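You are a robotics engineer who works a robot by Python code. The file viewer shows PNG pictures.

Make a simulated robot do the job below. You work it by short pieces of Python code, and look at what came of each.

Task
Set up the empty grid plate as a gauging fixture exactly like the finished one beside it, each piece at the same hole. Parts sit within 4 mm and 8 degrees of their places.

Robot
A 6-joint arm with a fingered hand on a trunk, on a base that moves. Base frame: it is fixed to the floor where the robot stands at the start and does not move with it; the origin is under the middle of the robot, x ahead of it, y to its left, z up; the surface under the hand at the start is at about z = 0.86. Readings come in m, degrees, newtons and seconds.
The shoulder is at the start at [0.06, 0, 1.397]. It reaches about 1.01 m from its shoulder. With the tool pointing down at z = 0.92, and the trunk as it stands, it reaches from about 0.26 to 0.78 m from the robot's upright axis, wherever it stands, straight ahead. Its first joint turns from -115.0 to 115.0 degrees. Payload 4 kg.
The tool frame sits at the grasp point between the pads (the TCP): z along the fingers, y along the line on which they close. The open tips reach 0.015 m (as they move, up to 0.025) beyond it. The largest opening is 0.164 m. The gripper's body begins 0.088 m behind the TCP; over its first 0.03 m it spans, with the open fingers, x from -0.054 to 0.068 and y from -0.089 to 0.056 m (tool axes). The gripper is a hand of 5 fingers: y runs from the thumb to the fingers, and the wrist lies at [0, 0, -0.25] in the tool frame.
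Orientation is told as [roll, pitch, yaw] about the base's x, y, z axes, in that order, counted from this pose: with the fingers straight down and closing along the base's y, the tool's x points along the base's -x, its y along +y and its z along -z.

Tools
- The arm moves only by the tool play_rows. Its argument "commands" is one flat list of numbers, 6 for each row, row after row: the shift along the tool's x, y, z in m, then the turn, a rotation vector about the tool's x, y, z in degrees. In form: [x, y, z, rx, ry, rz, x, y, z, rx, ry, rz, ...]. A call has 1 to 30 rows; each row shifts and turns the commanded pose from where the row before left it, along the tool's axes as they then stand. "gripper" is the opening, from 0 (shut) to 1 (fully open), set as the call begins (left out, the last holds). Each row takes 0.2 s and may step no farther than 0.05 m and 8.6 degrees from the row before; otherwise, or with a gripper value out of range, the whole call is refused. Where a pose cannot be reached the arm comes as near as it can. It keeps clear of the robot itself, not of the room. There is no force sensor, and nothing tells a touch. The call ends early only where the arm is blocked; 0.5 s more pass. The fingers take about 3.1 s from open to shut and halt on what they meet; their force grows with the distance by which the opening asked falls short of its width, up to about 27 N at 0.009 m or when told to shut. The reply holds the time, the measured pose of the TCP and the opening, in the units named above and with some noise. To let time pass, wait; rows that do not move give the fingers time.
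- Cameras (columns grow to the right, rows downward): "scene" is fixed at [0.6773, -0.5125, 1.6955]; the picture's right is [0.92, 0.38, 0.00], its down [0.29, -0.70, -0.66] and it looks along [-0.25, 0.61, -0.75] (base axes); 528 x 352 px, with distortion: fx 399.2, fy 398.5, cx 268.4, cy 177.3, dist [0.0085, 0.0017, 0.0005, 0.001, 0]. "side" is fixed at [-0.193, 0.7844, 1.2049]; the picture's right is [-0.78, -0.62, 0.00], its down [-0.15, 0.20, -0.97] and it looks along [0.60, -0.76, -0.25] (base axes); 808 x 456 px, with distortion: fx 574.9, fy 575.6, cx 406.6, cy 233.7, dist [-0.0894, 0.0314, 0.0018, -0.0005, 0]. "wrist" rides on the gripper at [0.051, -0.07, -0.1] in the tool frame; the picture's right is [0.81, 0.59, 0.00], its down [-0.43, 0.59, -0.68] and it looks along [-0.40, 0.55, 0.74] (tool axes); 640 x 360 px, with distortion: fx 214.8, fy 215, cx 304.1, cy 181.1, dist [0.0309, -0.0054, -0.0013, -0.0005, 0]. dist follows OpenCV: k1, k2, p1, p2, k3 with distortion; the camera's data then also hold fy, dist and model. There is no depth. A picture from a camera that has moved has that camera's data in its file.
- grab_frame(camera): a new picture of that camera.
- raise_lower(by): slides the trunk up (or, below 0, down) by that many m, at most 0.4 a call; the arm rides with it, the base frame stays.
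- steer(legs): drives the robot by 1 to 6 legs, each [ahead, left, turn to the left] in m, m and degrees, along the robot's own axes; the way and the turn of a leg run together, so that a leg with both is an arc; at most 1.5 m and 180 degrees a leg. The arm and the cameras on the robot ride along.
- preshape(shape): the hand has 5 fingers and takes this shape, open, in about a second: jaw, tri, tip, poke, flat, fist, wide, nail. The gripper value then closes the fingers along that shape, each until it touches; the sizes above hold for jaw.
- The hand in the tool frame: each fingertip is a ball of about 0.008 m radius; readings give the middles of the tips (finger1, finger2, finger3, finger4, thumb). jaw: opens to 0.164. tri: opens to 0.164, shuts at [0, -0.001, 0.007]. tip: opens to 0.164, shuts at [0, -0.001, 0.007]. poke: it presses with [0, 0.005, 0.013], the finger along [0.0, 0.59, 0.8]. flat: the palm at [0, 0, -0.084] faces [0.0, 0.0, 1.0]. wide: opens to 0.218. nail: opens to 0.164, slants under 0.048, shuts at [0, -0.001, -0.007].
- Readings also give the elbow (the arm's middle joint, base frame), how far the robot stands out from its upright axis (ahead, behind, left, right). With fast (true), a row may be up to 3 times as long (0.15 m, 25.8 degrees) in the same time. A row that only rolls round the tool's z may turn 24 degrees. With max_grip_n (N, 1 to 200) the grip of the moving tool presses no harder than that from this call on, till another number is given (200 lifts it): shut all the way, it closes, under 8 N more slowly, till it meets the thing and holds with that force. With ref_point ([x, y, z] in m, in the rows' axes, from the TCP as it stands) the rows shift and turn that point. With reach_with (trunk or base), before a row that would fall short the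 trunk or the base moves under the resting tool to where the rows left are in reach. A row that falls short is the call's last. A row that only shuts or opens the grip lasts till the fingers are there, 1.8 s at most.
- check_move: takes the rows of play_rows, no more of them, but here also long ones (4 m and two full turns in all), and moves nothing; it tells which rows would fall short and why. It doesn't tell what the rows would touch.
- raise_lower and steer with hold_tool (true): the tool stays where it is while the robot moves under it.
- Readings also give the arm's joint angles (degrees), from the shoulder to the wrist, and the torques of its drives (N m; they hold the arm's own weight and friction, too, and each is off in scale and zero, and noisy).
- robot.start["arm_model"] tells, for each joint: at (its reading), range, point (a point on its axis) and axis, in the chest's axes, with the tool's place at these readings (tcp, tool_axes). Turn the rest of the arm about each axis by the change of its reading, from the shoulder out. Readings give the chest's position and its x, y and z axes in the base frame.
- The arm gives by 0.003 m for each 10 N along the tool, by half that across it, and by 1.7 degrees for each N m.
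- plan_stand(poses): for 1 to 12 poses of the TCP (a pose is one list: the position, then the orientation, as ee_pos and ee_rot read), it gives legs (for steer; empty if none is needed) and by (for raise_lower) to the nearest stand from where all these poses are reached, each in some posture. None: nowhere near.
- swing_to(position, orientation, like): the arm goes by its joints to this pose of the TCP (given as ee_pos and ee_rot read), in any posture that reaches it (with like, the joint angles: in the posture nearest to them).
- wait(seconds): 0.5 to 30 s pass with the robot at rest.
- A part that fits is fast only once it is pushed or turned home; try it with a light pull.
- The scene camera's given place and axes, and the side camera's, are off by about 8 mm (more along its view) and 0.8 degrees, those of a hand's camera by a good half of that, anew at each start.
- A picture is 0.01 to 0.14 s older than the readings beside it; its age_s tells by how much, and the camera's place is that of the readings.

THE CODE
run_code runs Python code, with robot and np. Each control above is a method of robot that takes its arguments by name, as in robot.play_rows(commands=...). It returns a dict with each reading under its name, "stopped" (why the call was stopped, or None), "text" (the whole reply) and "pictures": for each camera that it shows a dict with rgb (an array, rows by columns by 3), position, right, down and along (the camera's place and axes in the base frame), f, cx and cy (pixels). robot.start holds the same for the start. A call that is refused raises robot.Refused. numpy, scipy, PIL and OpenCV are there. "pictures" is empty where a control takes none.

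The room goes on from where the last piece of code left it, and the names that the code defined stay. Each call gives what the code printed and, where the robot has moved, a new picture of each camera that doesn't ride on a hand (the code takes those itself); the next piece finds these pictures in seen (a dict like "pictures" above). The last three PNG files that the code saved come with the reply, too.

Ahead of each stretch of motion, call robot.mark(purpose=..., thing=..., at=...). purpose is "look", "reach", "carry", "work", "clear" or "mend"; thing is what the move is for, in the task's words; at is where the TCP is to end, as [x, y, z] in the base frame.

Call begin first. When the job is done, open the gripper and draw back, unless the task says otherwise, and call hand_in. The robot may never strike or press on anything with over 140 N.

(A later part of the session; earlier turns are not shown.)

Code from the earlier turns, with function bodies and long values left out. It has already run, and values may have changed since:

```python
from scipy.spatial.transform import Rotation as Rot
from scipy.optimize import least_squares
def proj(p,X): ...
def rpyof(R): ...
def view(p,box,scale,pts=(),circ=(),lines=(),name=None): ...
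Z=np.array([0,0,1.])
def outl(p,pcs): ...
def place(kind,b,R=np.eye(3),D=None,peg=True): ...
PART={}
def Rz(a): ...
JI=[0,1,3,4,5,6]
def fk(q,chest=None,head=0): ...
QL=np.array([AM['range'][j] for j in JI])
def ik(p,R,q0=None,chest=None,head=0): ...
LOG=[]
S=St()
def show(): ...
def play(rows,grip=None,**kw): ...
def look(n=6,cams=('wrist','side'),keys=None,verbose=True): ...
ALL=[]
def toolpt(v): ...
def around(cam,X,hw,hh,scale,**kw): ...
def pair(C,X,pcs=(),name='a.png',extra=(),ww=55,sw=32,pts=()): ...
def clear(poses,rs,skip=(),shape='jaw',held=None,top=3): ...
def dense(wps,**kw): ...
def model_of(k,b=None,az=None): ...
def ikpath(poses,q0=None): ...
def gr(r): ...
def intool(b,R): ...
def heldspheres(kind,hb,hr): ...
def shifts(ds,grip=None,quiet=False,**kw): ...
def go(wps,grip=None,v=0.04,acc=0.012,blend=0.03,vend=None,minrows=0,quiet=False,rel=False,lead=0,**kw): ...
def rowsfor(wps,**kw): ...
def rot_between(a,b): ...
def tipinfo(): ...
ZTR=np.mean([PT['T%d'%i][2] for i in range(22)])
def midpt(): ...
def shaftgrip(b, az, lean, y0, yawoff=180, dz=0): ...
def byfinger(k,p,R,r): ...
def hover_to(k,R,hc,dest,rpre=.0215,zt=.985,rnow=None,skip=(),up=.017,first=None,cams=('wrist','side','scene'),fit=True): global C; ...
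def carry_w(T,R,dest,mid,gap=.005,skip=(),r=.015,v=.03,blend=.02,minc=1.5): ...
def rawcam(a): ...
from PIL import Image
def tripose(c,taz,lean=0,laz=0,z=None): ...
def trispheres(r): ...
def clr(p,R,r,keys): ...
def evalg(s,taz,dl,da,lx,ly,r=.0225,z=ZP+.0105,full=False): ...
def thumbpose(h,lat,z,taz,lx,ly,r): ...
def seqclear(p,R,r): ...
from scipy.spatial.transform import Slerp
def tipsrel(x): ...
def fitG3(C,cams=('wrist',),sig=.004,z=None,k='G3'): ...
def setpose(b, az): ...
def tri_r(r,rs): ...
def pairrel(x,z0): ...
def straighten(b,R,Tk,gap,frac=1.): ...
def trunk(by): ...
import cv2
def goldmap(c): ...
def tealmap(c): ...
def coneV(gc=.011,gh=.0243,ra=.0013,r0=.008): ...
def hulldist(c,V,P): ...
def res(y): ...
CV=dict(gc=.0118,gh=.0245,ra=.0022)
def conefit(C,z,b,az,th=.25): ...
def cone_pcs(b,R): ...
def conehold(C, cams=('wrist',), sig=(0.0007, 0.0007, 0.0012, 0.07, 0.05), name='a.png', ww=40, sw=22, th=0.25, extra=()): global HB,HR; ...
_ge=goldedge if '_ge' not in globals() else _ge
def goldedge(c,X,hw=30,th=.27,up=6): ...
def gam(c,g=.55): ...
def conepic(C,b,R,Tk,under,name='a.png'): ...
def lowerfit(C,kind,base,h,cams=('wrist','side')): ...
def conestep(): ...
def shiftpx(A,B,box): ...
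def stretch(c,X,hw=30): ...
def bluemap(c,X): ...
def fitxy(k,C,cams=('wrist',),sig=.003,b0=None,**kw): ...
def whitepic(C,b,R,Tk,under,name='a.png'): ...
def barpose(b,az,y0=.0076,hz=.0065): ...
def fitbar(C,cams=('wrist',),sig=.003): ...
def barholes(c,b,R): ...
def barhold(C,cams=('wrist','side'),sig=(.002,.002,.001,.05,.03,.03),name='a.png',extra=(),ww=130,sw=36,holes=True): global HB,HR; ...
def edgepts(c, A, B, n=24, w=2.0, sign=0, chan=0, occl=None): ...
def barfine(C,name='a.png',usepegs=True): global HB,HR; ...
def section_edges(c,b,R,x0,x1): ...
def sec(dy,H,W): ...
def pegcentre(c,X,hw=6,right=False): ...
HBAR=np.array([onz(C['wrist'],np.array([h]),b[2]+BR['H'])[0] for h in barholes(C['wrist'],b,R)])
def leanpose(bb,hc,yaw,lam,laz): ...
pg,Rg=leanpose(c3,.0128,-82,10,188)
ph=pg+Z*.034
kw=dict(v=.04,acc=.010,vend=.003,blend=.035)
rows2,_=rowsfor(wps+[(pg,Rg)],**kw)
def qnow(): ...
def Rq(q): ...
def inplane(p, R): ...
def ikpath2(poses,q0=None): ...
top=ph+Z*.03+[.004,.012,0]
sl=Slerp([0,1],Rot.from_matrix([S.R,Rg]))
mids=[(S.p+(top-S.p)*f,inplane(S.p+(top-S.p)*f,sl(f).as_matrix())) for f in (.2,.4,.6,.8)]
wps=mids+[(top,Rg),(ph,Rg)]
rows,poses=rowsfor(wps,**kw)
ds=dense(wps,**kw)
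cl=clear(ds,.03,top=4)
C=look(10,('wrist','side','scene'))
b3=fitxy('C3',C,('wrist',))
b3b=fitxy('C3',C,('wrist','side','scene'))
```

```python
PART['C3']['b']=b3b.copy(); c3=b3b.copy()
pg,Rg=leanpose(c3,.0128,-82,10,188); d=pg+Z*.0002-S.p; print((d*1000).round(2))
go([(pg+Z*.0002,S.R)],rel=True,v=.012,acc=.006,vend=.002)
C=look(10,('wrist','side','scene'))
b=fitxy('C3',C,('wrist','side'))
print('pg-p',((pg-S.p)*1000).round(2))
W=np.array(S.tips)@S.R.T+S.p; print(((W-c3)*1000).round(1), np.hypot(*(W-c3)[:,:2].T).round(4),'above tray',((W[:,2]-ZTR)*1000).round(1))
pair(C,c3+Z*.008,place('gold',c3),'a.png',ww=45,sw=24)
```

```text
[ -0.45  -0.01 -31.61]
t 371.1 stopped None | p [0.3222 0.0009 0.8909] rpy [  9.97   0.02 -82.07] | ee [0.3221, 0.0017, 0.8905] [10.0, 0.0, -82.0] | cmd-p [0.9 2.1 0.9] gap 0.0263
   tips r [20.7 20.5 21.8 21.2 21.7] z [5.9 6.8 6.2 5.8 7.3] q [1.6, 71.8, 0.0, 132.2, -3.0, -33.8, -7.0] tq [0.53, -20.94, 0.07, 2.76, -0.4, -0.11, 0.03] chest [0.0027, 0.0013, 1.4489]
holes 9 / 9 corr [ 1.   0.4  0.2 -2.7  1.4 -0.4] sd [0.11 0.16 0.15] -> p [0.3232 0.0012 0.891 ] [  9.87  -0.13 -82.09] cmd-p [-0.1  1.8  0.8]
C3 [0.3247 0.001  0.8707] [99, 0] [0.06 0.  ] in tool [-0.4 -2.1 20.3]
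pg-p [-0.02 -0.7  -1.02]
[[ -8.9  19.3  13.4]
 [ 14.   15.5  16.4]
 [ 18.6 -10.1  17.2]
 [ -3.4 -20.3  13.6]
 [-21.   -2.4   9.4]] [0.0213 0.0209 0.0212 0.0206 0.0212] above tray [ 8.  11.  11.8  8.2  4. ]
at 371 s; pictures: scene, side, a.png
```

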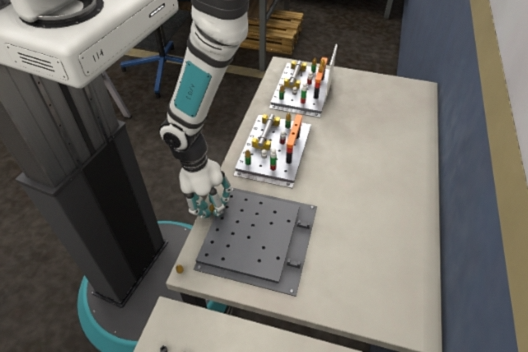

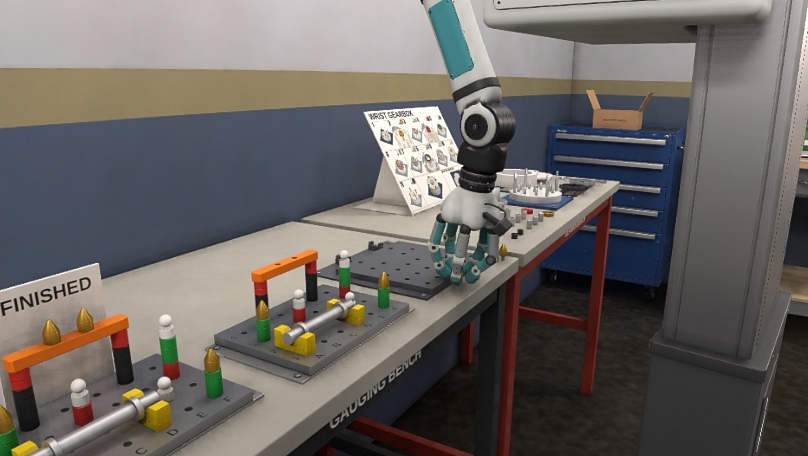

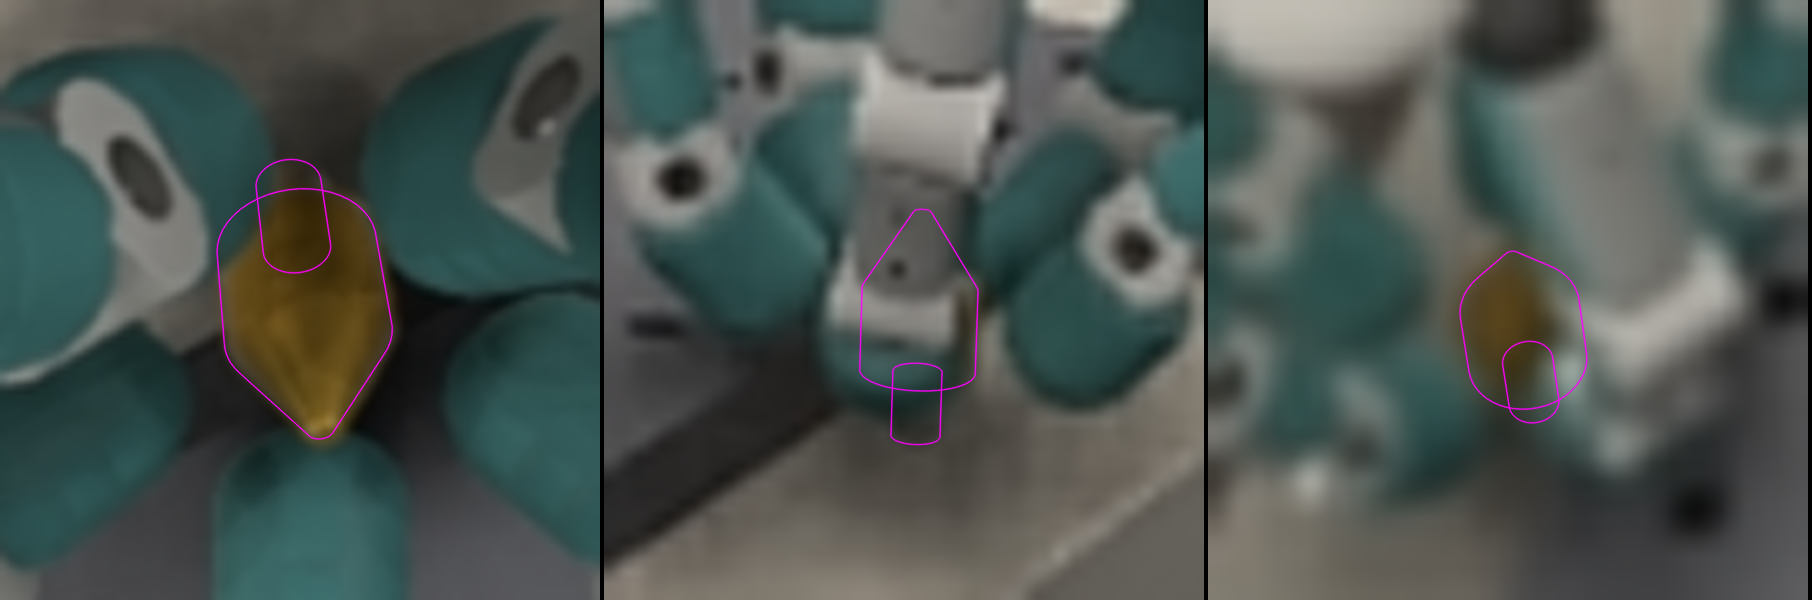

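```python
shifts([[0,-.0002,-.0012]],quiet=True); print('pg-p',((pg-S.p)*1000).round(2))
A0=ALL[-1]
play([0.]*6,grip=0.0,max_grip_n=10); show()
C=look(10,('wrist','side','scene')); tipinfo()
W=np.array(S.tips)@S.R.T+S.p; print(((W-c3)*1000).round(1), np.hypot(*(W-c3)[:,:2].T).round(4),'above tray',((W[:,2]-ZTR)*1000).round(1))
pair(C,c3+Z*.008,place('gold',c3),'a.png',ww=45,sw=24)
pair({c:gam(C[c]) for c in ('wrist','side')},c3+Z*.008,(),'b.png',ww=40,sw=20)
```

```text
pg-p [ 0.92 -0.12  0.9 ]
t 372.7 stopped None | p [0.323  0.0001 0.8906] rpy [ 10.03  -0.05 -82.08] | ee [0.3232, 0.0004, 0.8907] [10.1, -0.1, -82.0] | cmd-p [0.1 2.7 0. ] gap 0.0093
   tips r [14.1 14.1 15.6 14.4 13.4] z [7.2 7.1 6.9 6.9 7.2] q [1.5, 71.9, 0.0, 132.1, -2.9, -33.9, -6.9] tq [-0.08, -20.08, -0.13, 2.28, -0.42, -0.07, 0.01] chest [0.0024, 0.0013, 1.4489]
holes 3 / 4 corr [ 0.2  1.4 -0.2 -1.6  0.7 -1.1] sd [0.49 0.25 0.32] -> p [0.3232 0.0015 0.8903] [  9.98  -0.14 -82.14] cmd-p [-0.1  1.3  0.3]
r [14.1 14.1 15.6 14.4 13.4] daz [-3.  1. -2. -0.  0.] sep34 18.0 mid [-11.2   4.2   6.9]
[[ -6.7  13.2  11.6]
 [ 10.2  10.5  14.6]
 [ 13.8  -6.   15.1]
 [ -2.4 -13.2  12.1]
 [-13.   -0.8  10.2]] [0.0148 0.0146 0.0151 0.0135 0.013 ] above tray [6.3 9.2 9.7 6.7 4.8]
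at 373 s; pictures: scene, side, a.png, b.png
```

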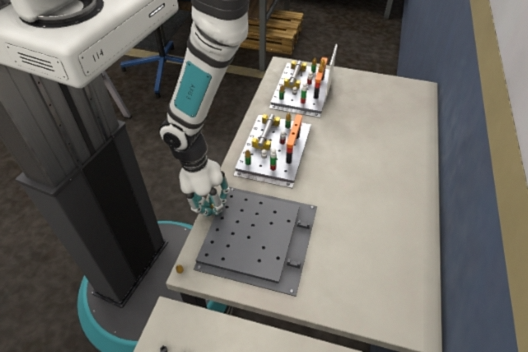

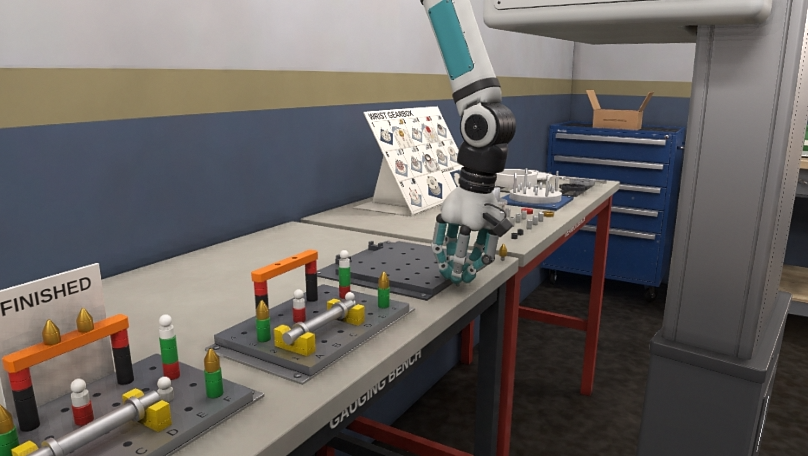

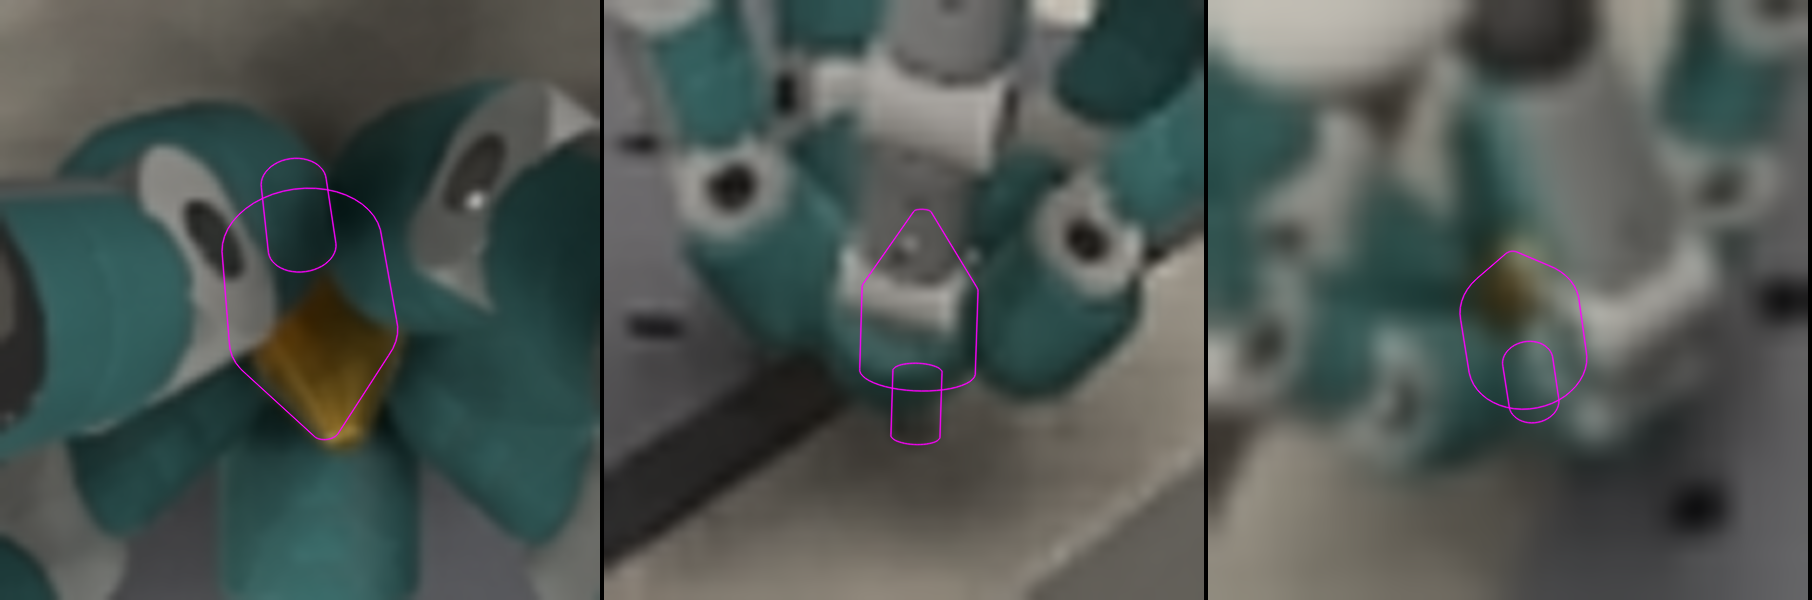

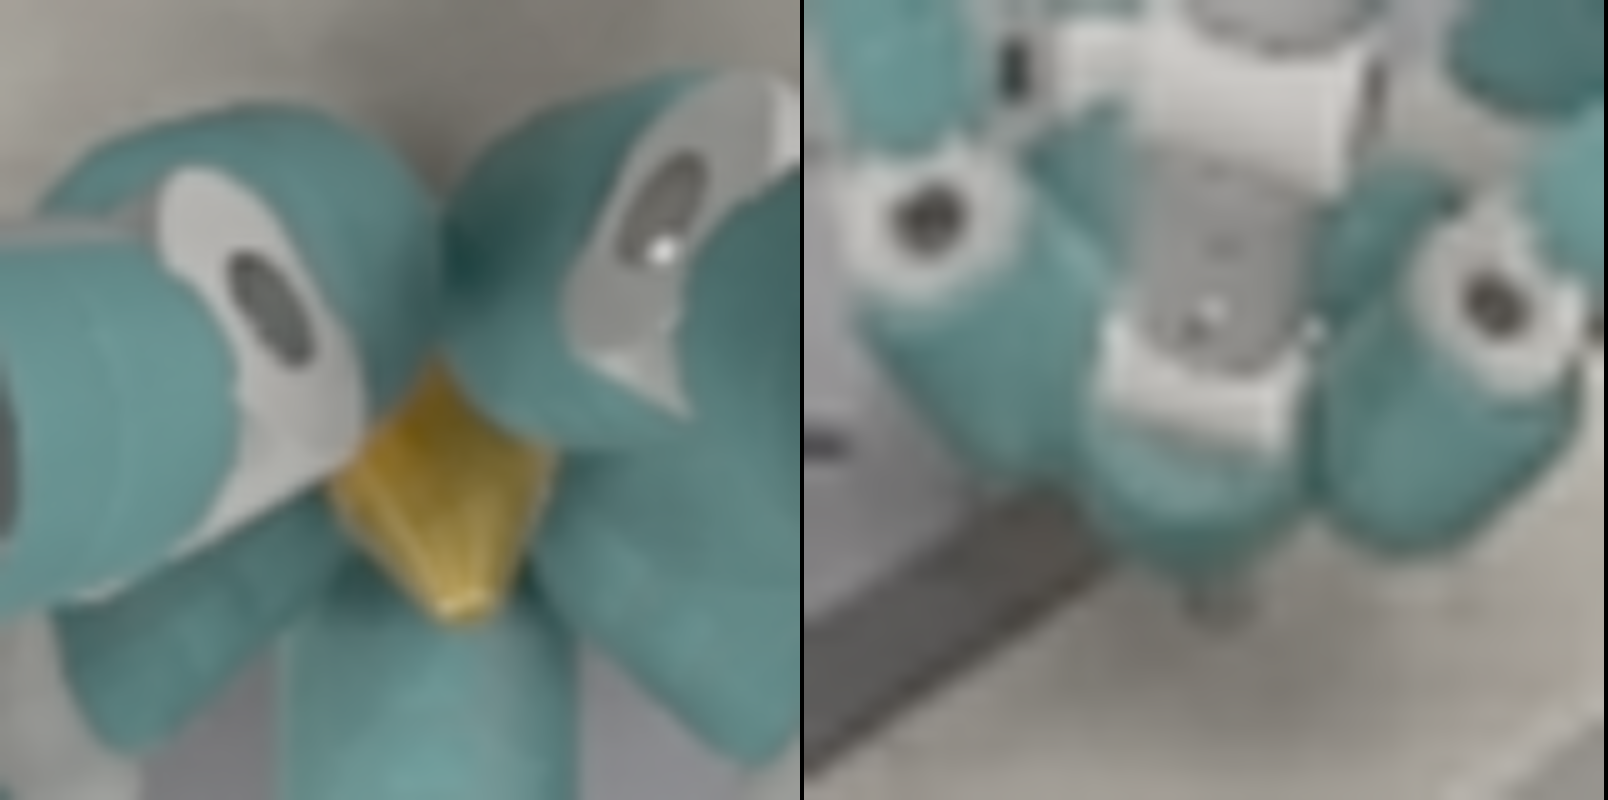

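```python
HK='C3'; HB,HR=intool(c3,np.eye(3)); A1=ALL[-1]
robot.mark(purpose='carry',thing='brass cone to the bar hole over D4',at=[float(a) for a in HBAR[1]+Z*.0193])
shifts([[0,0,.002],[0,0,.003]])
C=look(10,('wrist','side','scene')); tipinfo(); A2=ALL[-1]
u=proj(C['wrist'],toolpt(HB)+S.R@HR[:,2]*.0235)[0]; print(u)
box=(int(u[1])-14,int(u[1])+3,int(u[0])-6,int(u[0])+8); print(box,shiftpx(A1,A2,box))
b,R=toolpt(HB),S.R@HR
pair(C,b+Z*.004,cone_pcs(b,R),'a.png',ww=45,sw=24)
pair({c:gam(C[c]) for c in ('wrist','side')},b+Z*.004,(),'b.png',ww=40,sw=20)
```

```text
t 373.4 stopped None | p [ 0.3231 -0.0003  0.8941] rpy [  9.95   0.03 -82.07] | ee [0.3237, -0.0003, 0.8936] [10.0, 0.0, -82.0] | cmd-p [0.  3.1 1.5] gap 0.0087
   tips r [12.5 13.8 13.5 12.6 11.9] z [6.2 7.  6.4 6.  6.7] q [1.6, 71.1, 0.0, 132.6, -3.0, -33.7, -7.0] tq [-0.36, -21.07, 0.51, 3.34, -0.31, -0.04, 0.1] chest [0.0026, 0.0013, 1.4489]
holes 6 / 6 corr [ 0.5  1.   0.2 -2.4 -0.   0.9] sd [0.14 0.2  0.16] -> p [0.3236 0.0007 0.8943] [  9.93  -0.11 -82.02] cmd-p [-0.5  2.1  1.3]
r [12.5 13.8 13.5 12.6 11.9] daz [-2.  2. -0.  2. -2.] sep34 15.9 mid [-9.8  3.3  6.2]
[307.43328544 186.60378387]
(172, 189, 301, 315) (array([0.75, 0.25]), np.float32(0.96973157))
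at 373 s; pictures: scene, side, a.png, b.png
```

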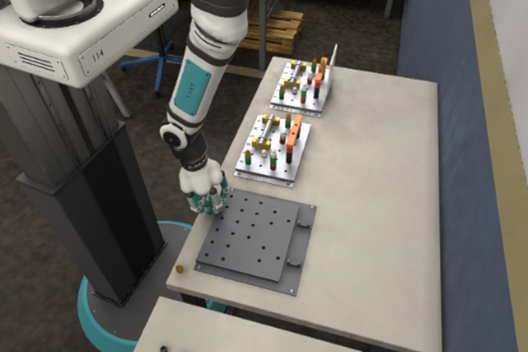

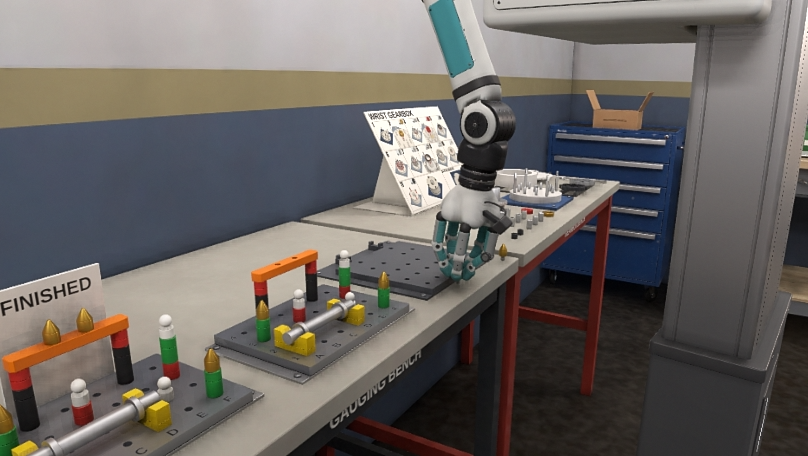

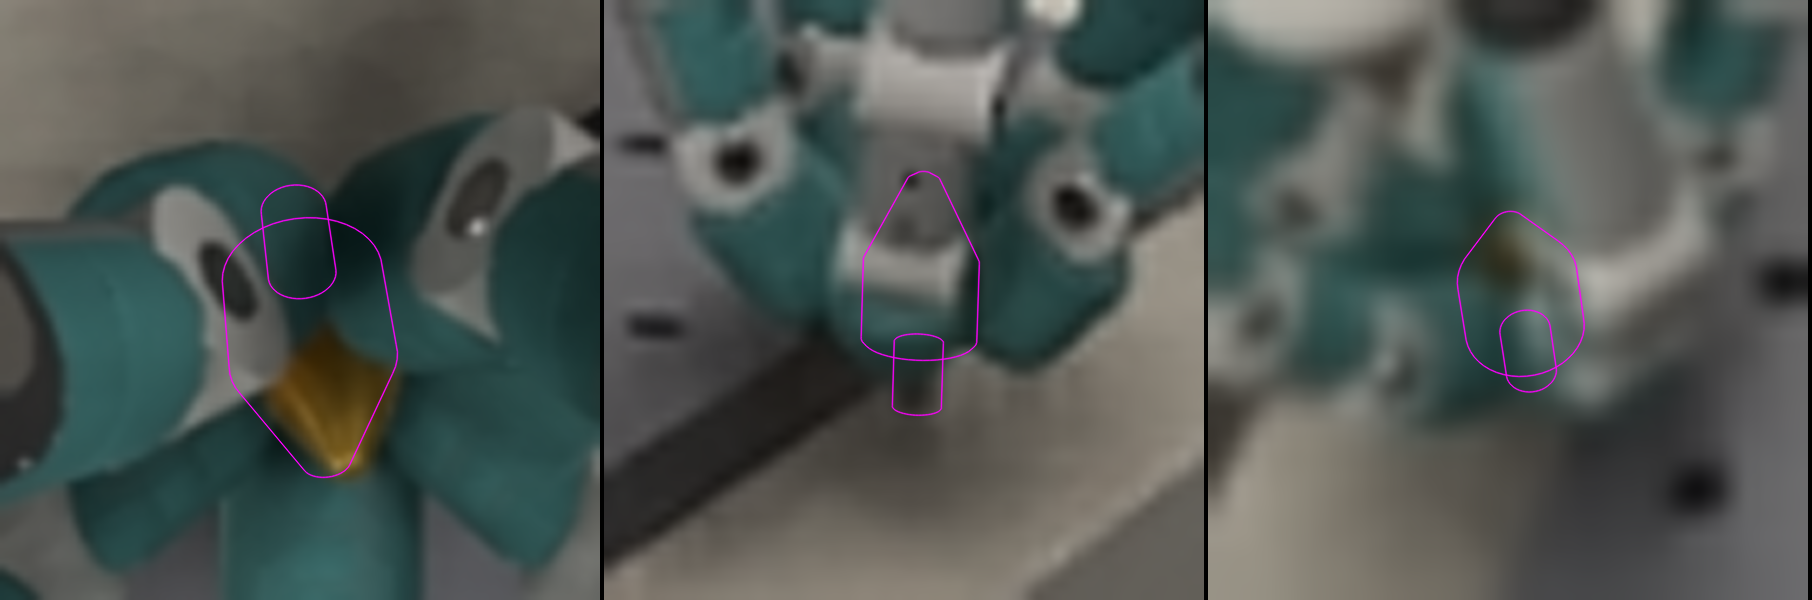

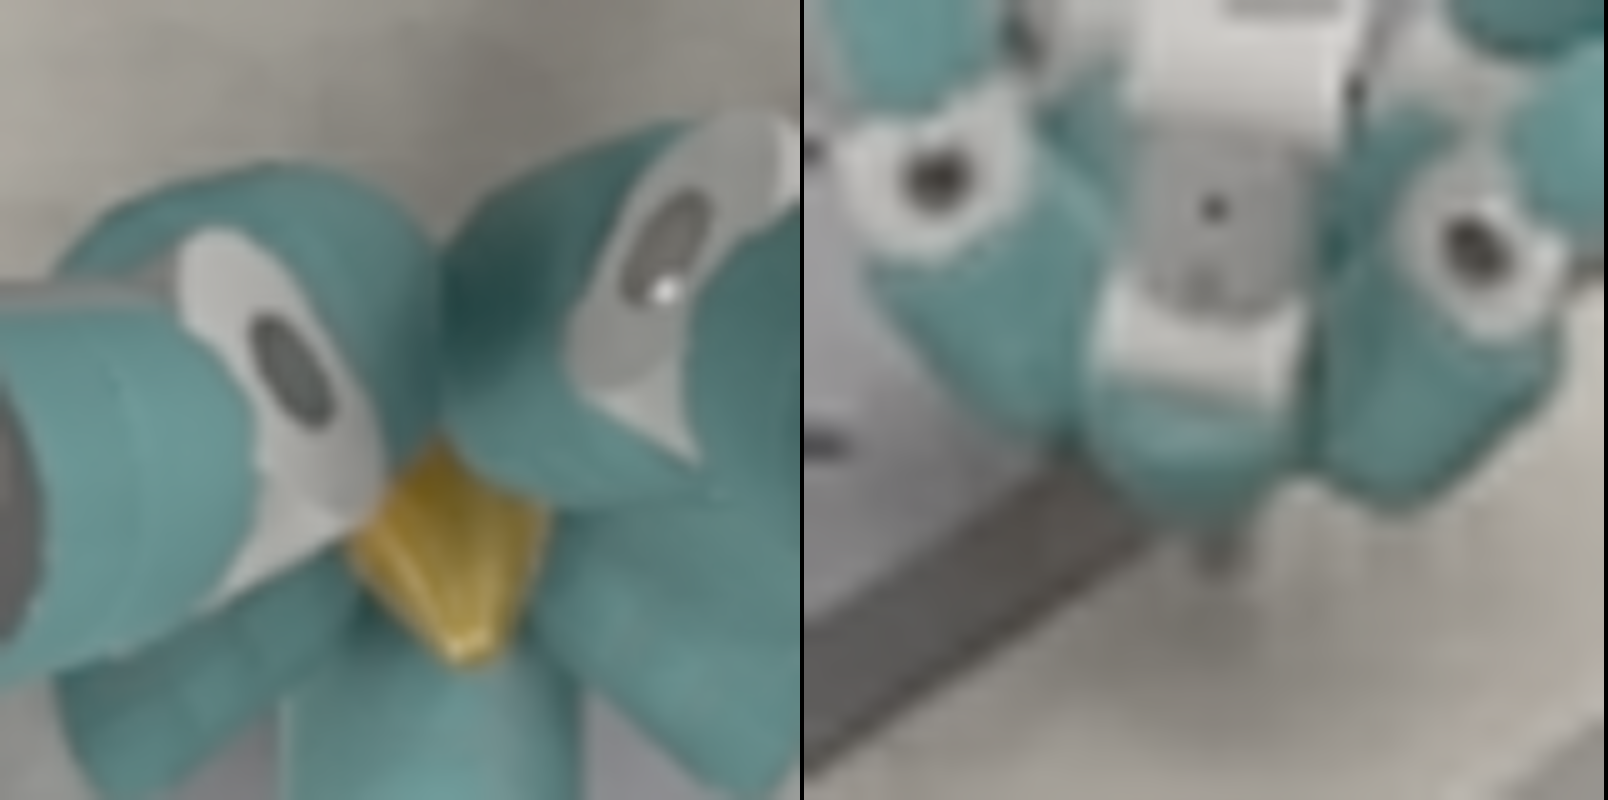

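```python
prev=None
for l in LOG:
    if l['g'] is not None and l['g']==0:
        tp=np.array(l['tips'])*1000; print(round(l['t'],1),l['ee'].round(3),l['gap'],np.hypot(tp[:,0],tp[:,1]).round(1),np.hypot(tp[:,0],tp[:,1]).mean().round(1)) if (prev is None or prev!=0 or l is LOG[-1] or abs(l['gap']-pg_)>.0006) else None
        pg_=l['gap']
    prev=l['g']
```

```text
7.1 [0.475 0.129 0.891] 0.0136 [13.3 13.7 12.7 13.4 13.5] 13.3
15.0 [0.395 0.298 0.895] 0.0154 [12.9 12.4 12.6 13.3 13.2] 12.9
50.5 [0.586 0.15  0.889] 0.0418 [29.2 28.6 26.9 28.7 28.8] 28.5
51.6 [0.586 0.15  0.889] 0.0197 [24.8 15.8 24.8 27.5 14.6] 21.5
55.7 [0.341 0.362 0.914] 0.0206 [19.9 13.9 18.6 18.6 14.1] 17.0
56.6 [0.347 0.364 0.906] 0.0199 [19.9 13.9 18.6 18.6 14.1] 17.0
66.1 [0.352 0.11  0.9  ] 0.0127 [14.7 13.9 14.8 13.  13.7] 14.0
69.9 [0.385 0.369 0.92 ] 0.0137 [13.3 15.  14.  12.7 12.7] 13.5
78.0 [0.508 0.206 0.91 ] 0.0142 [13.9 13.6 13.3 13.7 14.7] 13.9
89.2 [0.538 0.27  0.895] 0.0089 [13.1 11.8 11.8 11.  12. ] 12.0
100.1 [0.528 0.135 0.883] 0.0109 [12.7 13.4 14.5 14.1 12.8] 13.5
112.8 [0.649 0.056 0.894] 0.0059 [13.8 13.8 13.8 12.6 13.4] 13.5
126.4 [0.809 0.076 0.908] 0.0137 [15.3 14.  13.6 13.4 15.1] 14.3
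167.3 [ 0.76  -0.059  0.89 ] 0.0142 [14.3 14.  13.9 13.8 14.8] 14.2
195.1 [ 0.821 -0.092  0.878] 0.0116 [14.7 30.8 28.9 15.7  8. ] 19.6
197.6 [ 0.819 -0.094  0.894] 0.0063 [ 9.3 25.8 26.  10.5  2.5] 14.8
217.7 [0.307 0.13  0.89 ] 0.0134 [14.5 15.  15.  13.6 13.6] 14.3
220.1 [0.412 0.19  0.912] 0.0141 [13.8 13.9 14.5 13.8 13.6] 13.9
255.6 [0.432 0.265 0.893] 0.0177 [112.6  15.2  14.9 113.   17.2] 54.6
256.6 [0.433 0.267 0.906] 0.0166 [95.9 15.2 15.3 93.4 16.8] 47.3
294.0 [0.587 0.244 0.899] 0.0127 [15.  14.6 13.1 13.5 14.2] 14.1
297.7 [0.339 0.182 0.917] 0.0115 [14.3 14.6 14.3 13.3 14.2] 14.1
337.8 [ 0.447 -0.168  0.893] 0.007 [10.8 11.8 13.6 12.7 10.5] 11.9
355.2 [ 0.677 -0.078  0.885] 0.0055 [11.7 31.1 31.2 13.8  6.1] 18.8
359.7 [0.422 0.287 0.971] 0.0064 [10.4 29.2 28.  12.1  3.4] 16.6
372.7 [0.323 0.    0.891] 0.0093 [14.1 14.1 15.6 14.4 13.4] 14.3
373.4 [ 0.324 -0.     0.894] 0.0087 [12.5 13.8 13.5 12.6 11.9] 12.9
at 373 s; pictures: none, as the robot has not moved
```

```python
C=look(16,('wrist','side','scene')); A3=ALL[-1]; print(shiftpx(A2,A3,box))
c=C['side']; X=toolpt(HB)-S.R@HR[:,2]*.007
q=proj(c,X)[0]; print(q)
im=np.asarray(c['rgb']).mean(2); np.set_printoptions(linewidth=200)
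print(np.arange(int(q[0])-6,int(q[0])+8)); 
for y in range(int(q[1])-4,int(q[1])+6): print(y,im[y,int(q[0])-6:int(q[0])+8].round(0).astype(int))
im0=np.asarray(ALL[-5]['pics']['side']['rgb']).mean(2); print(ALL[-5]['pose'][0])
for y in range(int(q[1])-4,int(q[1])+8): print(y,im0[y,int(q[0])-6:int(q[0])+8].round(0).astype(int))
print(proj(c,c3-Z*.0095),proj(c,c3))
```

```text
holes 6 / 6 corr [ 0.6  1.   0.2 -2.4 -0.   1. ] sd [0.14 0.2  0.16] -> p [0.3237 0.0007 0.8943] [  9.94  -0.11 -82.01] cmd-p [-0.5  2.1  1.3]
(array([0., 0.]), np.float32(0.99898994))
[457.55886615 281.69381751]
[451 452 453 454 455 456 457 458 459 460 461 462 463 464]
277 [44 54 60 71 75 73 71 67 62 54 43 34 52 56]
278 [32 48 50 50 53 52 51 50 46 45 43 40 44 48]
279 [29 32 43 44 44 43 43 43 44 63 94 96 60 43]
280 [33 33 36 40 41 41 40 41 52 84 98 96 97 89]
281 [ 34  34  33  37  44  43  38  42  63  90  96  91  97 100]
282 [33 31 33 48 58 46 35 42 64 89 92 87 93 96]
283 [31 40 52 60 63 52 41 50 68 89 87 84 90 94]
284 [46 60 61 60 64 61 56 63 76 83 80 80 84 89]
285 [63 63 62 60 61 58 58 60 67 78 79 77 84 89]
286 [67 64 63 60 60 58 60 61 66 76 77 79 84 89]
[0.32367613 0.00052056 0.92182354]
277 [ 38  31  38  50  58  72  86  82  75  75  71  77 111 120]
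278 [ 30  32  38  48  55  66  78  79  73  72  67  77 118 121]
279 [ 31  32  37  47  54  65  74  74  71  68  62  75 121 122]
280 [ 31  33  37  47  51  60  69  71  68  64  59  75 119 121]
281 [ 31  33  34  44  56  59  62  65  66  66  67  90 117 120]
282 [ 34  30  37  59  75  65  62  70  75  83  92 104 114 119]
283 [ 33  48  67  80  83  71  70  79  84  90  96 100 111 118]
284 [ 55  76  80  79  78  63  65  76  82  88  99 103 113 120]
285 [ 81  78  77  76  82  61  49  59  73  93 101 102 110 115]
286 [ 89  83  80  78  80  85  75  79  93 101 103 104 110 114]
287 [ 90  85  83  83  84  95 104 107 106 105 106 106 110 112]
288 [ 95  92  89  89  91  98 104 108 109 108 110 109 112 115]
[[457.41377398 285.39080696]] [[457.57628466 280.21546883]]
at 373 s; pictures: none, as the robot has not moved
```

```python
CONS=[]   # peg observations: (tool-frame direction, value)
c=C['side']; ray=c3-c['position']; ray[2]=0; ray/=np.linalg.norm(ray); rr=np.cross(ray,Z)
c3m=np.array([.3246,.0009,c3[2]]); tipw=c3m-Z*.0095+Z*.004
CONS.append((S.R.T@rr,(tipw-S.p)@rr)); print(CONS)
def conepose(C,cons,tipz=None,verbose=True,b0=None,R0=None):
    b0=toolpt(HB) if b0 is None else b0; R0=S.R@HR if R0 is None else R0
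    P,fr=_ge(C['wrist'],b0+R0[:,2]*.018,24,.27,6); V0=coneV(**CV)
    ap=proj(C['wrist'],b0+R0[:,2]*.0235)[0]; fr=(P[:,1]>ap[1]-9)&(np.abs(hulldist(C['wrist'],V0@R0.T+b0,P))<5)
    def pose(y):
        R=Rot.from_rotvec([y[3],y[4],0]).as_matrix()@R0; return b0+R0[:,2]*.012+y[:3]-R[:,2]*.012,R
    def res(y):
        b,R=pose(y); tip=(b-R[:,2]*.0095-S.p)@S.R; ctr=(b+R[:,2]*.0118-S.p)@S.R
        return np.r_[(hulldist(C['wrist'],V0@R.T+b,P[fr])-y[5])/np.sqrt(fr.sum()/6)/.3,(y[5]+.3)/.3,y[2]/.0004,(ctr[:2]-RING)/.0005,[(tip@d-v)/.0003 for d,v in cons],y[3:5]/.1]
    s=least_squares(res,np.zeros(6),x_scale=[.001]*3+[.03]*2+[1]); b,R=pose(s.x); J=s.jac; sd=np.sqrt(np.diag(np.linalg.inv(J.T@J)))
    if verbose: print('cone fit',(s.x[:3]*1000).round(2),'tilt',np.degrees(R[:2,2]).round(1),'dil',s.x[5].round(2),'n',fr.sum(),'sd',(sd[:3]*1000).round(2),np.degrees(sd[3:5]).round(1),'cost',round(s.cost,1),'tip in tool',((b-R[:,2]*.0095-S.p)@S.R*1000).round(2))
    return b,R,P[fr]
tp=np.array([l['tips'] for l in LOG[-3:]]); print((tp.mean(1)*1000).round(2))
RING=np.array([0.,0.])
b,R,Pe=conepose(C,CONS)
a=around(gam(C['wrist']),b+Z*.018,24,24,18,lines=outl(C['wrist'],cone_pcs(b,R)))
u=proj(C['wrist'],b+Z*.018)[0]; x0,y0=int(u[0]-24),int(u[1]-24)
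for p_ in Pe: cv2.circle(a,tuple(((p_-[x0,y0]+.5)*18).astype(int)),2,(0,0,255),-1)
Image.fromarray(a).save('a.png')
hb,hr=intool(b,R)
Rt=rot_between((Rz(-100)@S.R@hr)[:,2],Z)@Rz(-100)@S.R; pp=HBAR[1]+Z*(.0095+.005)-Rt@hb; print(pp,rpyof(Rt))
print(ik(pp,Rt,np.array([-33,55,105,0,15,120.]),chest=S.r['chest position']))
for yw in (-60,-80,-100,-120,-136):
    Rt_=rot_between((Rz(yw)@S.R@hr)[:,2],Z)@Rz(yw)@S.R; pp_=HBAR[1]-Rt_@hb
    print(yw,clear([(pp_,Rt_)],.015,skip=['C3']),clear([(pp_,Rt_)],.0205,skip=['C3']),ik(pp_,Rt_,np.array([-33,55,105,0,15,25.-yw]),chest=S.r['chest position'])[0].round(0))
```

```text
[(array([-0.42117445, -0.8935159 , -0.15569654]), np.float64(-0.0009086454434742229))]
[[-0.24 -0.14  6.4 ]
 [-0.24  0.3   7.06]
 [-0.12  0.4   6.46]]
cone fit [ 0.56  1.28 -0.  ] tilt [1.4 2.2] dil -0.42 n 39 sd [0.36 0.22 0.34] [1.5 1.4] cost 2.2 tip in tool [-0.42 -3.91 28.87]
[0.43561248 0.26514628 0.987608  ] [ 11.64120225   1.8657957  -51.56623053]
(array([-33.80026445,  53.90471345, 117.13855581, -47.64641559,  -3.72338024,  43.42517439]), np.float64(2.5552094074700807e-13))
-60 [(0.9, 'BAR', 'f4.2', 0), (17.0, 'R2', 'f1.2', 0), (36.0, 'K2', 'f1.2', 0)] [(1.3, 'BAR', 'f4.2', 0), (15.2, 'R2', 'f1.2', 0), (34.9, 'K2', 'f1.2', 0)] [-28.  59. 108.  46.  18. 172.]
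-80 [(-0.9, 'BAR', 'f5.2', 0), (14.4, 'R2', 'f5.2', 0), (33.3, 'K2', 'f5.2', 0)] [(-2.1, 'BAR', 'f5.2', 0), (11.6, 'R2', 'f5.2', 0), (31.3, 'K2', 'f5.2', 0)] [ -29.   58.  108. -136.  -17.   62.]
-100 [(0.6, 'BAR', 'f5.2', 0), (16.1, 'R2', 'f4.2', 0), (35.1, 'K2', 'f4.2', 0)] [(0.3, 'BAR', 'f4.2', 0), (14.0, 'R2', 'f4.2', 0), (33.7, 'K2', 'f4.2', 0)] [-34.  56. 116. -38.  -4.  34.]
-120 [(0.3, 'BAR', 'f5.2', 0), (20.2, 'R2', 'f3.2', 0), (38.2, 'K2', 'f4.2', 0)] [(1.6, 'BAR', 'f1.2', 0), (19.4, 'R2', 'f3.2', 0), (36.9, 'R4', 'f1.2', 0)] [-41.  57. 112. -65.  11. 133.]
-136 [(-0.8, 'BAR', 'f5.2', 0), (17.4, 'R2', 'f5.2', 0), (35.1, 'K2', 'f5.2', 0)] [(-0.7, 'BAR', 'f5.2', 0), (15.4, 'R2', 'f5.2', 0), (33.4, 'K2', 'f5.2', 0)] [-29.  58. 114.  81.  12. 172.]
at 373 s; pictures: a.png
```

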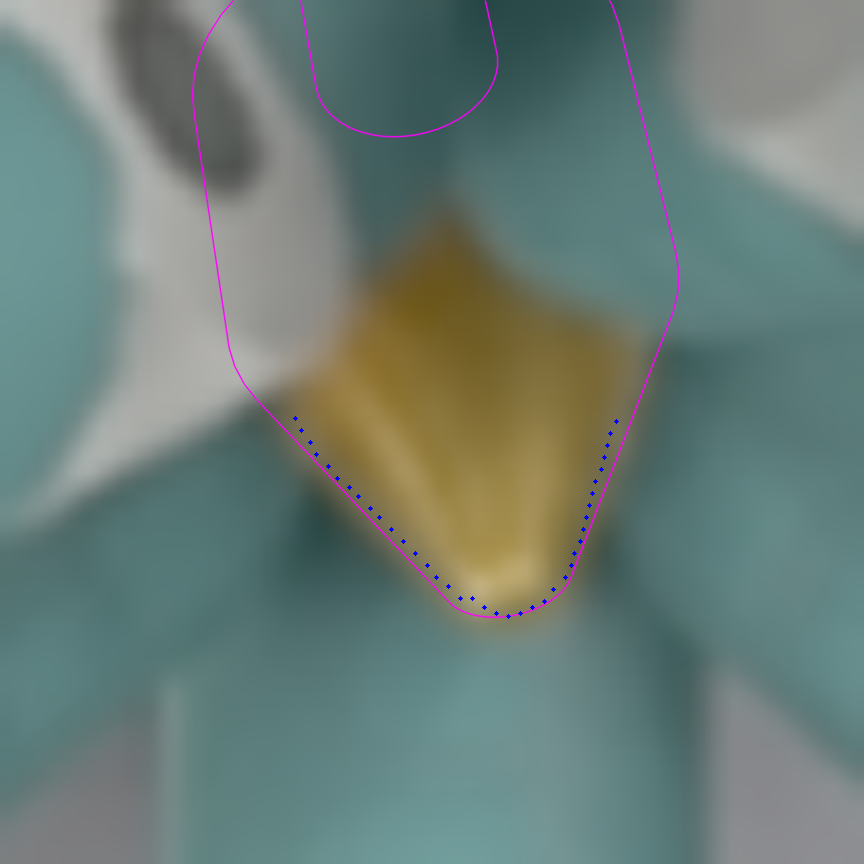

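```python
HB,HR=hb,hr; HK='C3'
Rzd=lambda d:Rot.from_euler('z',d,degrees=True).as_matrix()
def ikbest(p,R,chest=None):
    chest=S.r['chest position'] if chest is None else chest; o=[]
    q1=-np.degrees(np.arctan2(p[1],p[0]-.06))
    for q5 in (20,-20):
        for q6 in (-100,0,100):
            q,e=ik(p,R,np.array([q1,55,110,0,q5,q6]),chest=chest)
            if e<.1 and not any(np.abs(q-x).max()<1 for x in o): o.append(q.round(1))
    return sorted(o,key=lambda q:abs(q[3]))
for yw in (60,30,0,-30,-60,-80,-100,-120,-136):
    Rt_=rot_between((Rzd(yw)@S.R@hr)[:,2],Z)@Rzd(yw)@S.R; pp_=HBAR[1]-Rt_@hb
    print(yw,rpyof(Rt_).round(0),clear([(pp_,Rt_)],.015,skip=['C3'],top=2),clear([(pp_,Rt_)],.0205,skip=['C3'],top=2),ikbest(pp_+Z*.014,Rt_)[:1])
```

```text
60 [ 12.   2. -22.] [(-0.9, 'BAR', 'f5.2', 0), (15.9, 'R2', 'f5.2', 0)] [(-1.7, 'BAR', 'f5.2', 0), (13.4, 'R2', 'f5.2', 0)] [array([ -30.6,   54.6,  114.8,   73.9,    8.9, -110.4])]
30 [ 12.   2. -52.] [(0.7, 'BAR', 'f5.2', 0), (16.1, 'R2', 'f4.2', 0)] [(0.3, 'BAR', 'f4.2', 0), (14.0, 'R2', 'f4.2', 0)] [array([-33.9,  54. , 117.1, -45.9,  -3.7,  42.1])]
0 [ 12.   2. -82.] [(0.8, 'BAR', 'f4.2', 0), (16.5, 'R2', 'f4.2', 0)] [(0.3, 'BAR', 'f4.2', 0), (14.4, 'R2', 'f4.2', 0)] [array([-37.7,  54.1, 116.8,  65.2,  -4.6, -35.7])]
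-30 [  12.    2. -112.] [(0.7, 'BAR', 'f5.2', 0), (20.2, 'R2', 'f4.2', 0)] [(1.6, 'BAR', 'f1.2', 0), (19.2, 'R2', 'f4.2', 0)] [array([-40.7,  54.8, 114. , -66.4,  10.4, 128.4])]
-60 [  12.    2. -142.] [(-0.9, 'BAR', 'f5.2', 0), (19.8, 'R2', 'f3.2', 0)] [(-1.7, 'BAR', 'f5.2', 0), (19.0, 'R2', 'f3.2', 0)] [array([-42. ,  56.1, 109.4, -41.8,  17.8, 134.5])]
-80 [  12.    2. -162.] [(-0.9, 'BAR', 'f5.2', 0), (21.0, 'R2', 'f3.2', 0)] [(-2.1, 'BAR', 'f5.2', 0), (20.3, 'R2', 'f3.2', 0)] [array([-41.8,  57.2, 106. , -30.7,  22.8, 143. ])]
-100 [ 12.   2. 178.] [(-0.9, 'BAR', 'f5.2', 0), (21.7, 'R2', 'f2.2', 0)] [(-2.1, 'BAR', 'f5.2', 0), (21.2, 'R2', 'f2.2', 0)] [array([-40.9,  58.3, 102.8, -21.7,  27.3, 153.1])]
-120 [ 12.   2. 158.] [(-0.9, 'BAR', 'f5.2', 0), (20.6, 'R2', 'f2.2', 0)] [(-1.7, 'BAR', 'f5.2', 0), (20.0, 'R2', 'f2.2', 0)] [array([-39.4,  59.2, 100.1, -14.1,  30.8, 164.3])]
-136 [ 12.   2. 142.] [(-0.4, 'BAR', 'f5.2', 0), (20.6, 'R2', 'f2.2', 0)] [(0.3, 'BAR', 'f4.2', 0), (20.0, 'R2', 'f2.2', 0)] []
at 373 s; pictures: none, as the robot has not moved
```

```python
yw=-92
Rt=rot_between((Rzd(yw)@S.R@HR)[:,2],Z)@Rzd(yw)@S.R; T=HBAR[1].copy(); pp=T+Z*(.0095+.005)-Rt@HB
W1=S.p+[.006,0,.03]; W3=pp+Z*.022
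qa=ik(W1,S.R,qnow(),chest=S.r['chest position'])[0]; qb=ikbest(W3,Rt)[0]; print(qa.round(1),qb)
def mid(f,g):
    p=W1+(W3-W1)*f; p[2]=W1[2]+(W3[2]-W1[2])*g; return p
mids=[]
for f,g in ((.15,.4),(.3,.7),(.45,.9),(.6,1.),(.8,1.03)):
    p=mid(f,g); R=Rzd(yw*f)@S.R; 
    k=np.clip((f-.6)/.4,0,1)
    # lean kept in the arm's plane until the wrist has passed its dead centre, then eased to the placing lean
    Ri=inplane(p,R); mids.append((p,Slerp([0,1],Rot.from_matrix([Ri,R]))(k).as_matrix()))
wps=[(W1,S.R)]+mids+[(W3,Rt),(pp,Rt)]; kw=dict(v=.028,acc=.008,vend=.003,blend=.025)
ds=dense(wps,**kw); print(clear(ds[4:],.015,skip=[HK],held=heldspheres('gold',HB,HR),top=5))
rows,poses=rowsfor(wps,**kw); print(len(rows)//6,robot.check_move(commands=rows)['text'])
Q=ikpath2(poses)
for q,(p,R) in zip(Q,poses): print(q.round(1),p.round(3),np.degrees((R@HR)[:2,2]).round(1))
```

```text
[  1.2  65.3 136.   -2.8 -31.2  -6.6] [-41.3  54.5 105.9 -23.9  26.9 147.5]
[(4.0, 'BAR', 'held', 67), (8.2, 'tray', 'held', 0), (14.8, 'traybase', 'held', 0), (15.3, 'bench', 'held', 0), (28.5, 'W3', 'held', 40)]
18 would fall short: row 10, 11, 12, 13 (row 10: the arm can't take that pose from this posture; short by 0.012 m and 4.0 degrees; another posture of the arm reaches the last pose; with reach_with the robot looks for a place from which the rows are in reach)
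fingertips at the last pose, as now bent (base frame): [[0.448, 0.273, 0.979], [0.446, 0.258, 0.981], [0.43, 0.256, 0.981], [0.425, 0.27, 0.979], [0.436, 0.279, 0.976]]
[  1.4  69.4 133.8  -2.9 -33.1  -6.8   0. ] [0.324 0.    0.904] [1.4 2.1]
[  1.   66.5 135.4  -2.8 -31.7  -6.2   0. ] [0.328 0.002 0.918] [1.4 2.1]
[ -2.   62.9 136.8  -1.9 -29.6   0.1   0. ] [0.335 0.013 0.935] [1.7 1.3]
[ -6.6  59.2 137.8  -0.5 -26.6  10.2   0. ] [0.343 0.033 0.952] [ 2.2 -0.1]
[-10.8  55.7 137.9   0.4 -22.7  20.6   0. ] [0.351 0.054 0.967] [ 2.8 -1.7]
[-14.5  52.6 137.3   0.6 -18.1  31.5   0. ] [0.36  0.076 0.98 ] [ 3.7 -3.6]
[-18.   50.1 135.9   0.9 -13.   42.3   0. ] [0.369 0.099 0.991] [ 4.6 -5.2]
[-21.1  48.4 133.6   1.5  -7.7  52.7   0. ] [0.378 0.121 1.   ] [ 5.4 -6.6]
[-24.   47.7 130.6   4.9  -2.4  59.8   0.1] [0.386 0.144 1.006] [ 6.2 -7.6]
[-26.9  47.6 127.1 -14.    2.8  89.3   0.8] [0.395 0.166 1.009] [ 6.4 -7.8]
[-30.4  48.3 123.3 -20.    7.8 106.3   0.1] [0.404 0.188 1.011] [ 5.8 -6.8]
[-33.6  49.4 119.  -20.5  13.2 117.4   0. ] [0.413 0.21  1.012] [ 4.9 -5.3]
[-36.6  51.  114.5 -22.2  18.1 129.2   0. ] [0.421 0.231 1.011] [ 3.3 -3.6]
[-39.2  52.7 110.2 -23.7  22.5 139.6   0. ] [0.429 0.251 1.01 ] [ 1.5 -1.8]
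[-40.9  54.4 106.7 -24.   25.9 146.1   0. ] [0.435 0.265 1.008] [ 0.3 -0.4]
[-41.3  56.1 105.  -24.5  26.2 148.2   0. ] [0.436 0.269 0.999] [ 0. -0.]
[-41.3  57.4 104.3 -24.9  25.7 148.7   0. ] [0.436 0.269 0.991] [-0.  0.]
[-41.3  57.8 104.1 -25.1  25.6 148.9   0. ] [0.436 0.269 0.988] [-0.  0.]
at 373 s; pictures: scene, side
```

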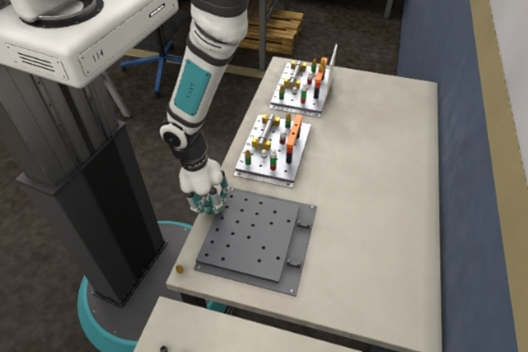

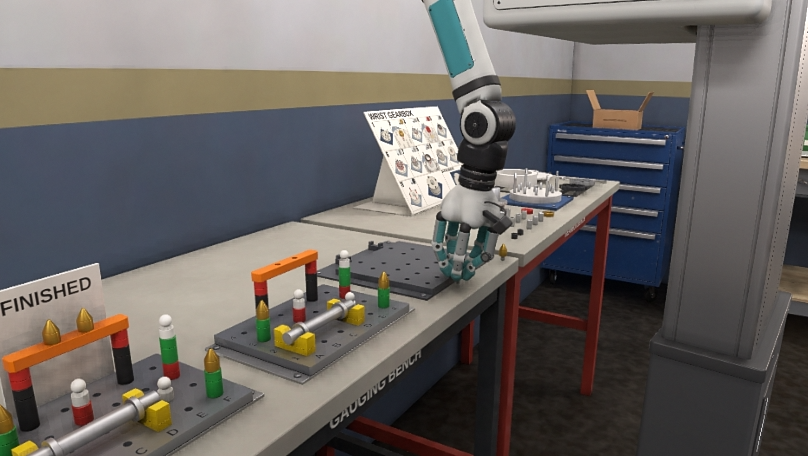

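```python
def jointpath(Ps,fs,qa,qb,d4=0.):
    o=[]; q=qa.copy(); ch=S.r['chest position']
    for p,f in zip(Ps,fs):
        w=qa[3:]+(qb[3:]-qa[3:])*f
        s=least_squares(lambda y:(fk(np.r_[y,w],ch,0)[0]-p)*1000,q[:3]); q=np.r_[s.x,w]; R=fk(q,ch,0)[1]
        e=p-np.array(ch)-[.06,0,0]; e[2]=0; e/=np.linalg.norm(e)
        o.append((p,Rot.from_rotvec(e*np.radians(d4)*np.sin(np.pi*f)).as_matrix()@R))
    return o
fs=np.array([.15,.3,.45,.6,.8]); Ps=[mid(f,g) for f,g in zip(fs,(.4,.7,.9,1.,1.03))]
for d4 in (-1.5,-1,-.6,-.3,0,.3,.6,1,1.5):
    wps=[(W1,S.R)]+jointpath(Ps,fs,qa,qb,d4)+[(W3,Rt),(pp,Rt)]
    rows,poses=rowsfor(wps,**kw); print(d4,len(rows)//6,robot.check_move(commands=rows)['text'][:110].split('\n')[0])
wps=[(W1,S.R)]+jointpath(Ps,fs,qa,qb,0)+[(W3,Rt),(pp,Rt)]; rows,poses=rowsfor(wps,**kw)
Q=ikpath2(poses)
for q,(p,R) in zip(Q,poses): print(q.round(1),p.round(3),np.degrees((R@HR)[:2,2]).round(1))
```

```text
-1.5 18 would fall short: row 9, 10 (row 9: the arm can't take that pose from this posture; short by 0.005 m and 2.0 d
-1 18 would fall short: row 9, 10, 11 (row 9: the arm can't take that pose from this posture; short by 0.005 m and 2
-0.6 18 would fall short: row 9, 10, 11, 12 (row 9: the arm can't take that pose from this posture; short by 0.005 m a
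-0.3 18 would fall short: row 9, 10, 11, 12 (row 9: the arm can't take that pose from this posture; short by 0.004 m a
0 18 every row is in reach
0.3 18 every row is in reach
0.6 18 every row is in reach
1 18 would fall short: row 9 (row 9: the arm can't take that pose from this posture; short by 0.006 m and 2.0 degre
1.5 18 would fall short: row 9, 10, 11 (row 9: the arm can't take that pose from this posture; short by 0.006 m and 2
[  1.4  69.4 133.8  -2.9 -33.1  -6.8   0. ] [0.324 0.    0.904] [1.4 2.1]
[  1.   66.4 135.4  -2.9 -31.6  -6.1   0. ] [0.328 0.002 0.919] [1.5 2.1]
[ -1.5  62.6 136.6  -3.3 -28.3   0.8   0. ] [0.335 0.014 0.936] [2.5 0.8]
[ -5.3  58.7 137.1  -4.8 -23.9  12.3   0. ] [0.343 0.034 0.952] [ 3.9 -1.3]
[ -9.1  55.1 137.   -6.3 -19.3  24.4   0. ] [0.351 0.056 0.968] [ 5.1 -3.2]
[-13.   52.1 136.2  -7.8 -14.5  37.    0. ] [0.36  0.078 0.981] [ 6.2 -4.7]
[-17.1  49.7 134.6  -8.9  -9.5  49.7   0.1] [0.37  0.101 0.993] [ 7.  -5.8]
[-21.   48.2 132.2  -8.4  -4.4  60.9   0.1] [0.379 0.125 1.001] [ 7.5 -6.4]
[-24.5  47.7 129.1 -12.3   0.8  76.2   1.1] [0.388 0.148 1.007] [ 7.6 -6.5]
[-28.2  47.9 125.7 -19.7   5.5  95.1   0.2] [0.397 0.171 1.01 ] [ 7.2 -6.2]
[-31.5  48.7 121.9 -20.9  10.2 107.3   0.1] [0.406 0.193 1.011] [ 6.3 -5.4]
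[-34.4  49.8 117.8 -21.1  14.8 117.9   0. ] [0.414 0.214 1.012] [ 5.2 -4.3]
[-37.2  51.3 113.8 -22.8  19.  129.7   0. ] [0.422 0.234 1.011] [ 3.3 -3. ]
[-39.4  52.9 109.9 -23.8  22.9 139.6   0. ] [0.43  0.252 1.01 ] [ 1.5 -1.5]
[-40.9  54.4 106.6 -24.   26.  146.1   0. ] [0.435 0.265 1.008] [ 0.3 -0.3]
[-41.3  56.1 105.  -24.5  26.2 148.2   0. ] [0.436 0.269 0.999] [ 0. -0.]
[-41.3  57.3 104.3 -24.9  25.7 148.7   0. ] [0.436 0.269 0.991] [-0.  0.]
[-41.3  57.8 104.1 -25.1  25.6 148.9   0. ] [0.436 0.269 0.988] [-0.  0.]
at 373 s; pictures: scene, side
```

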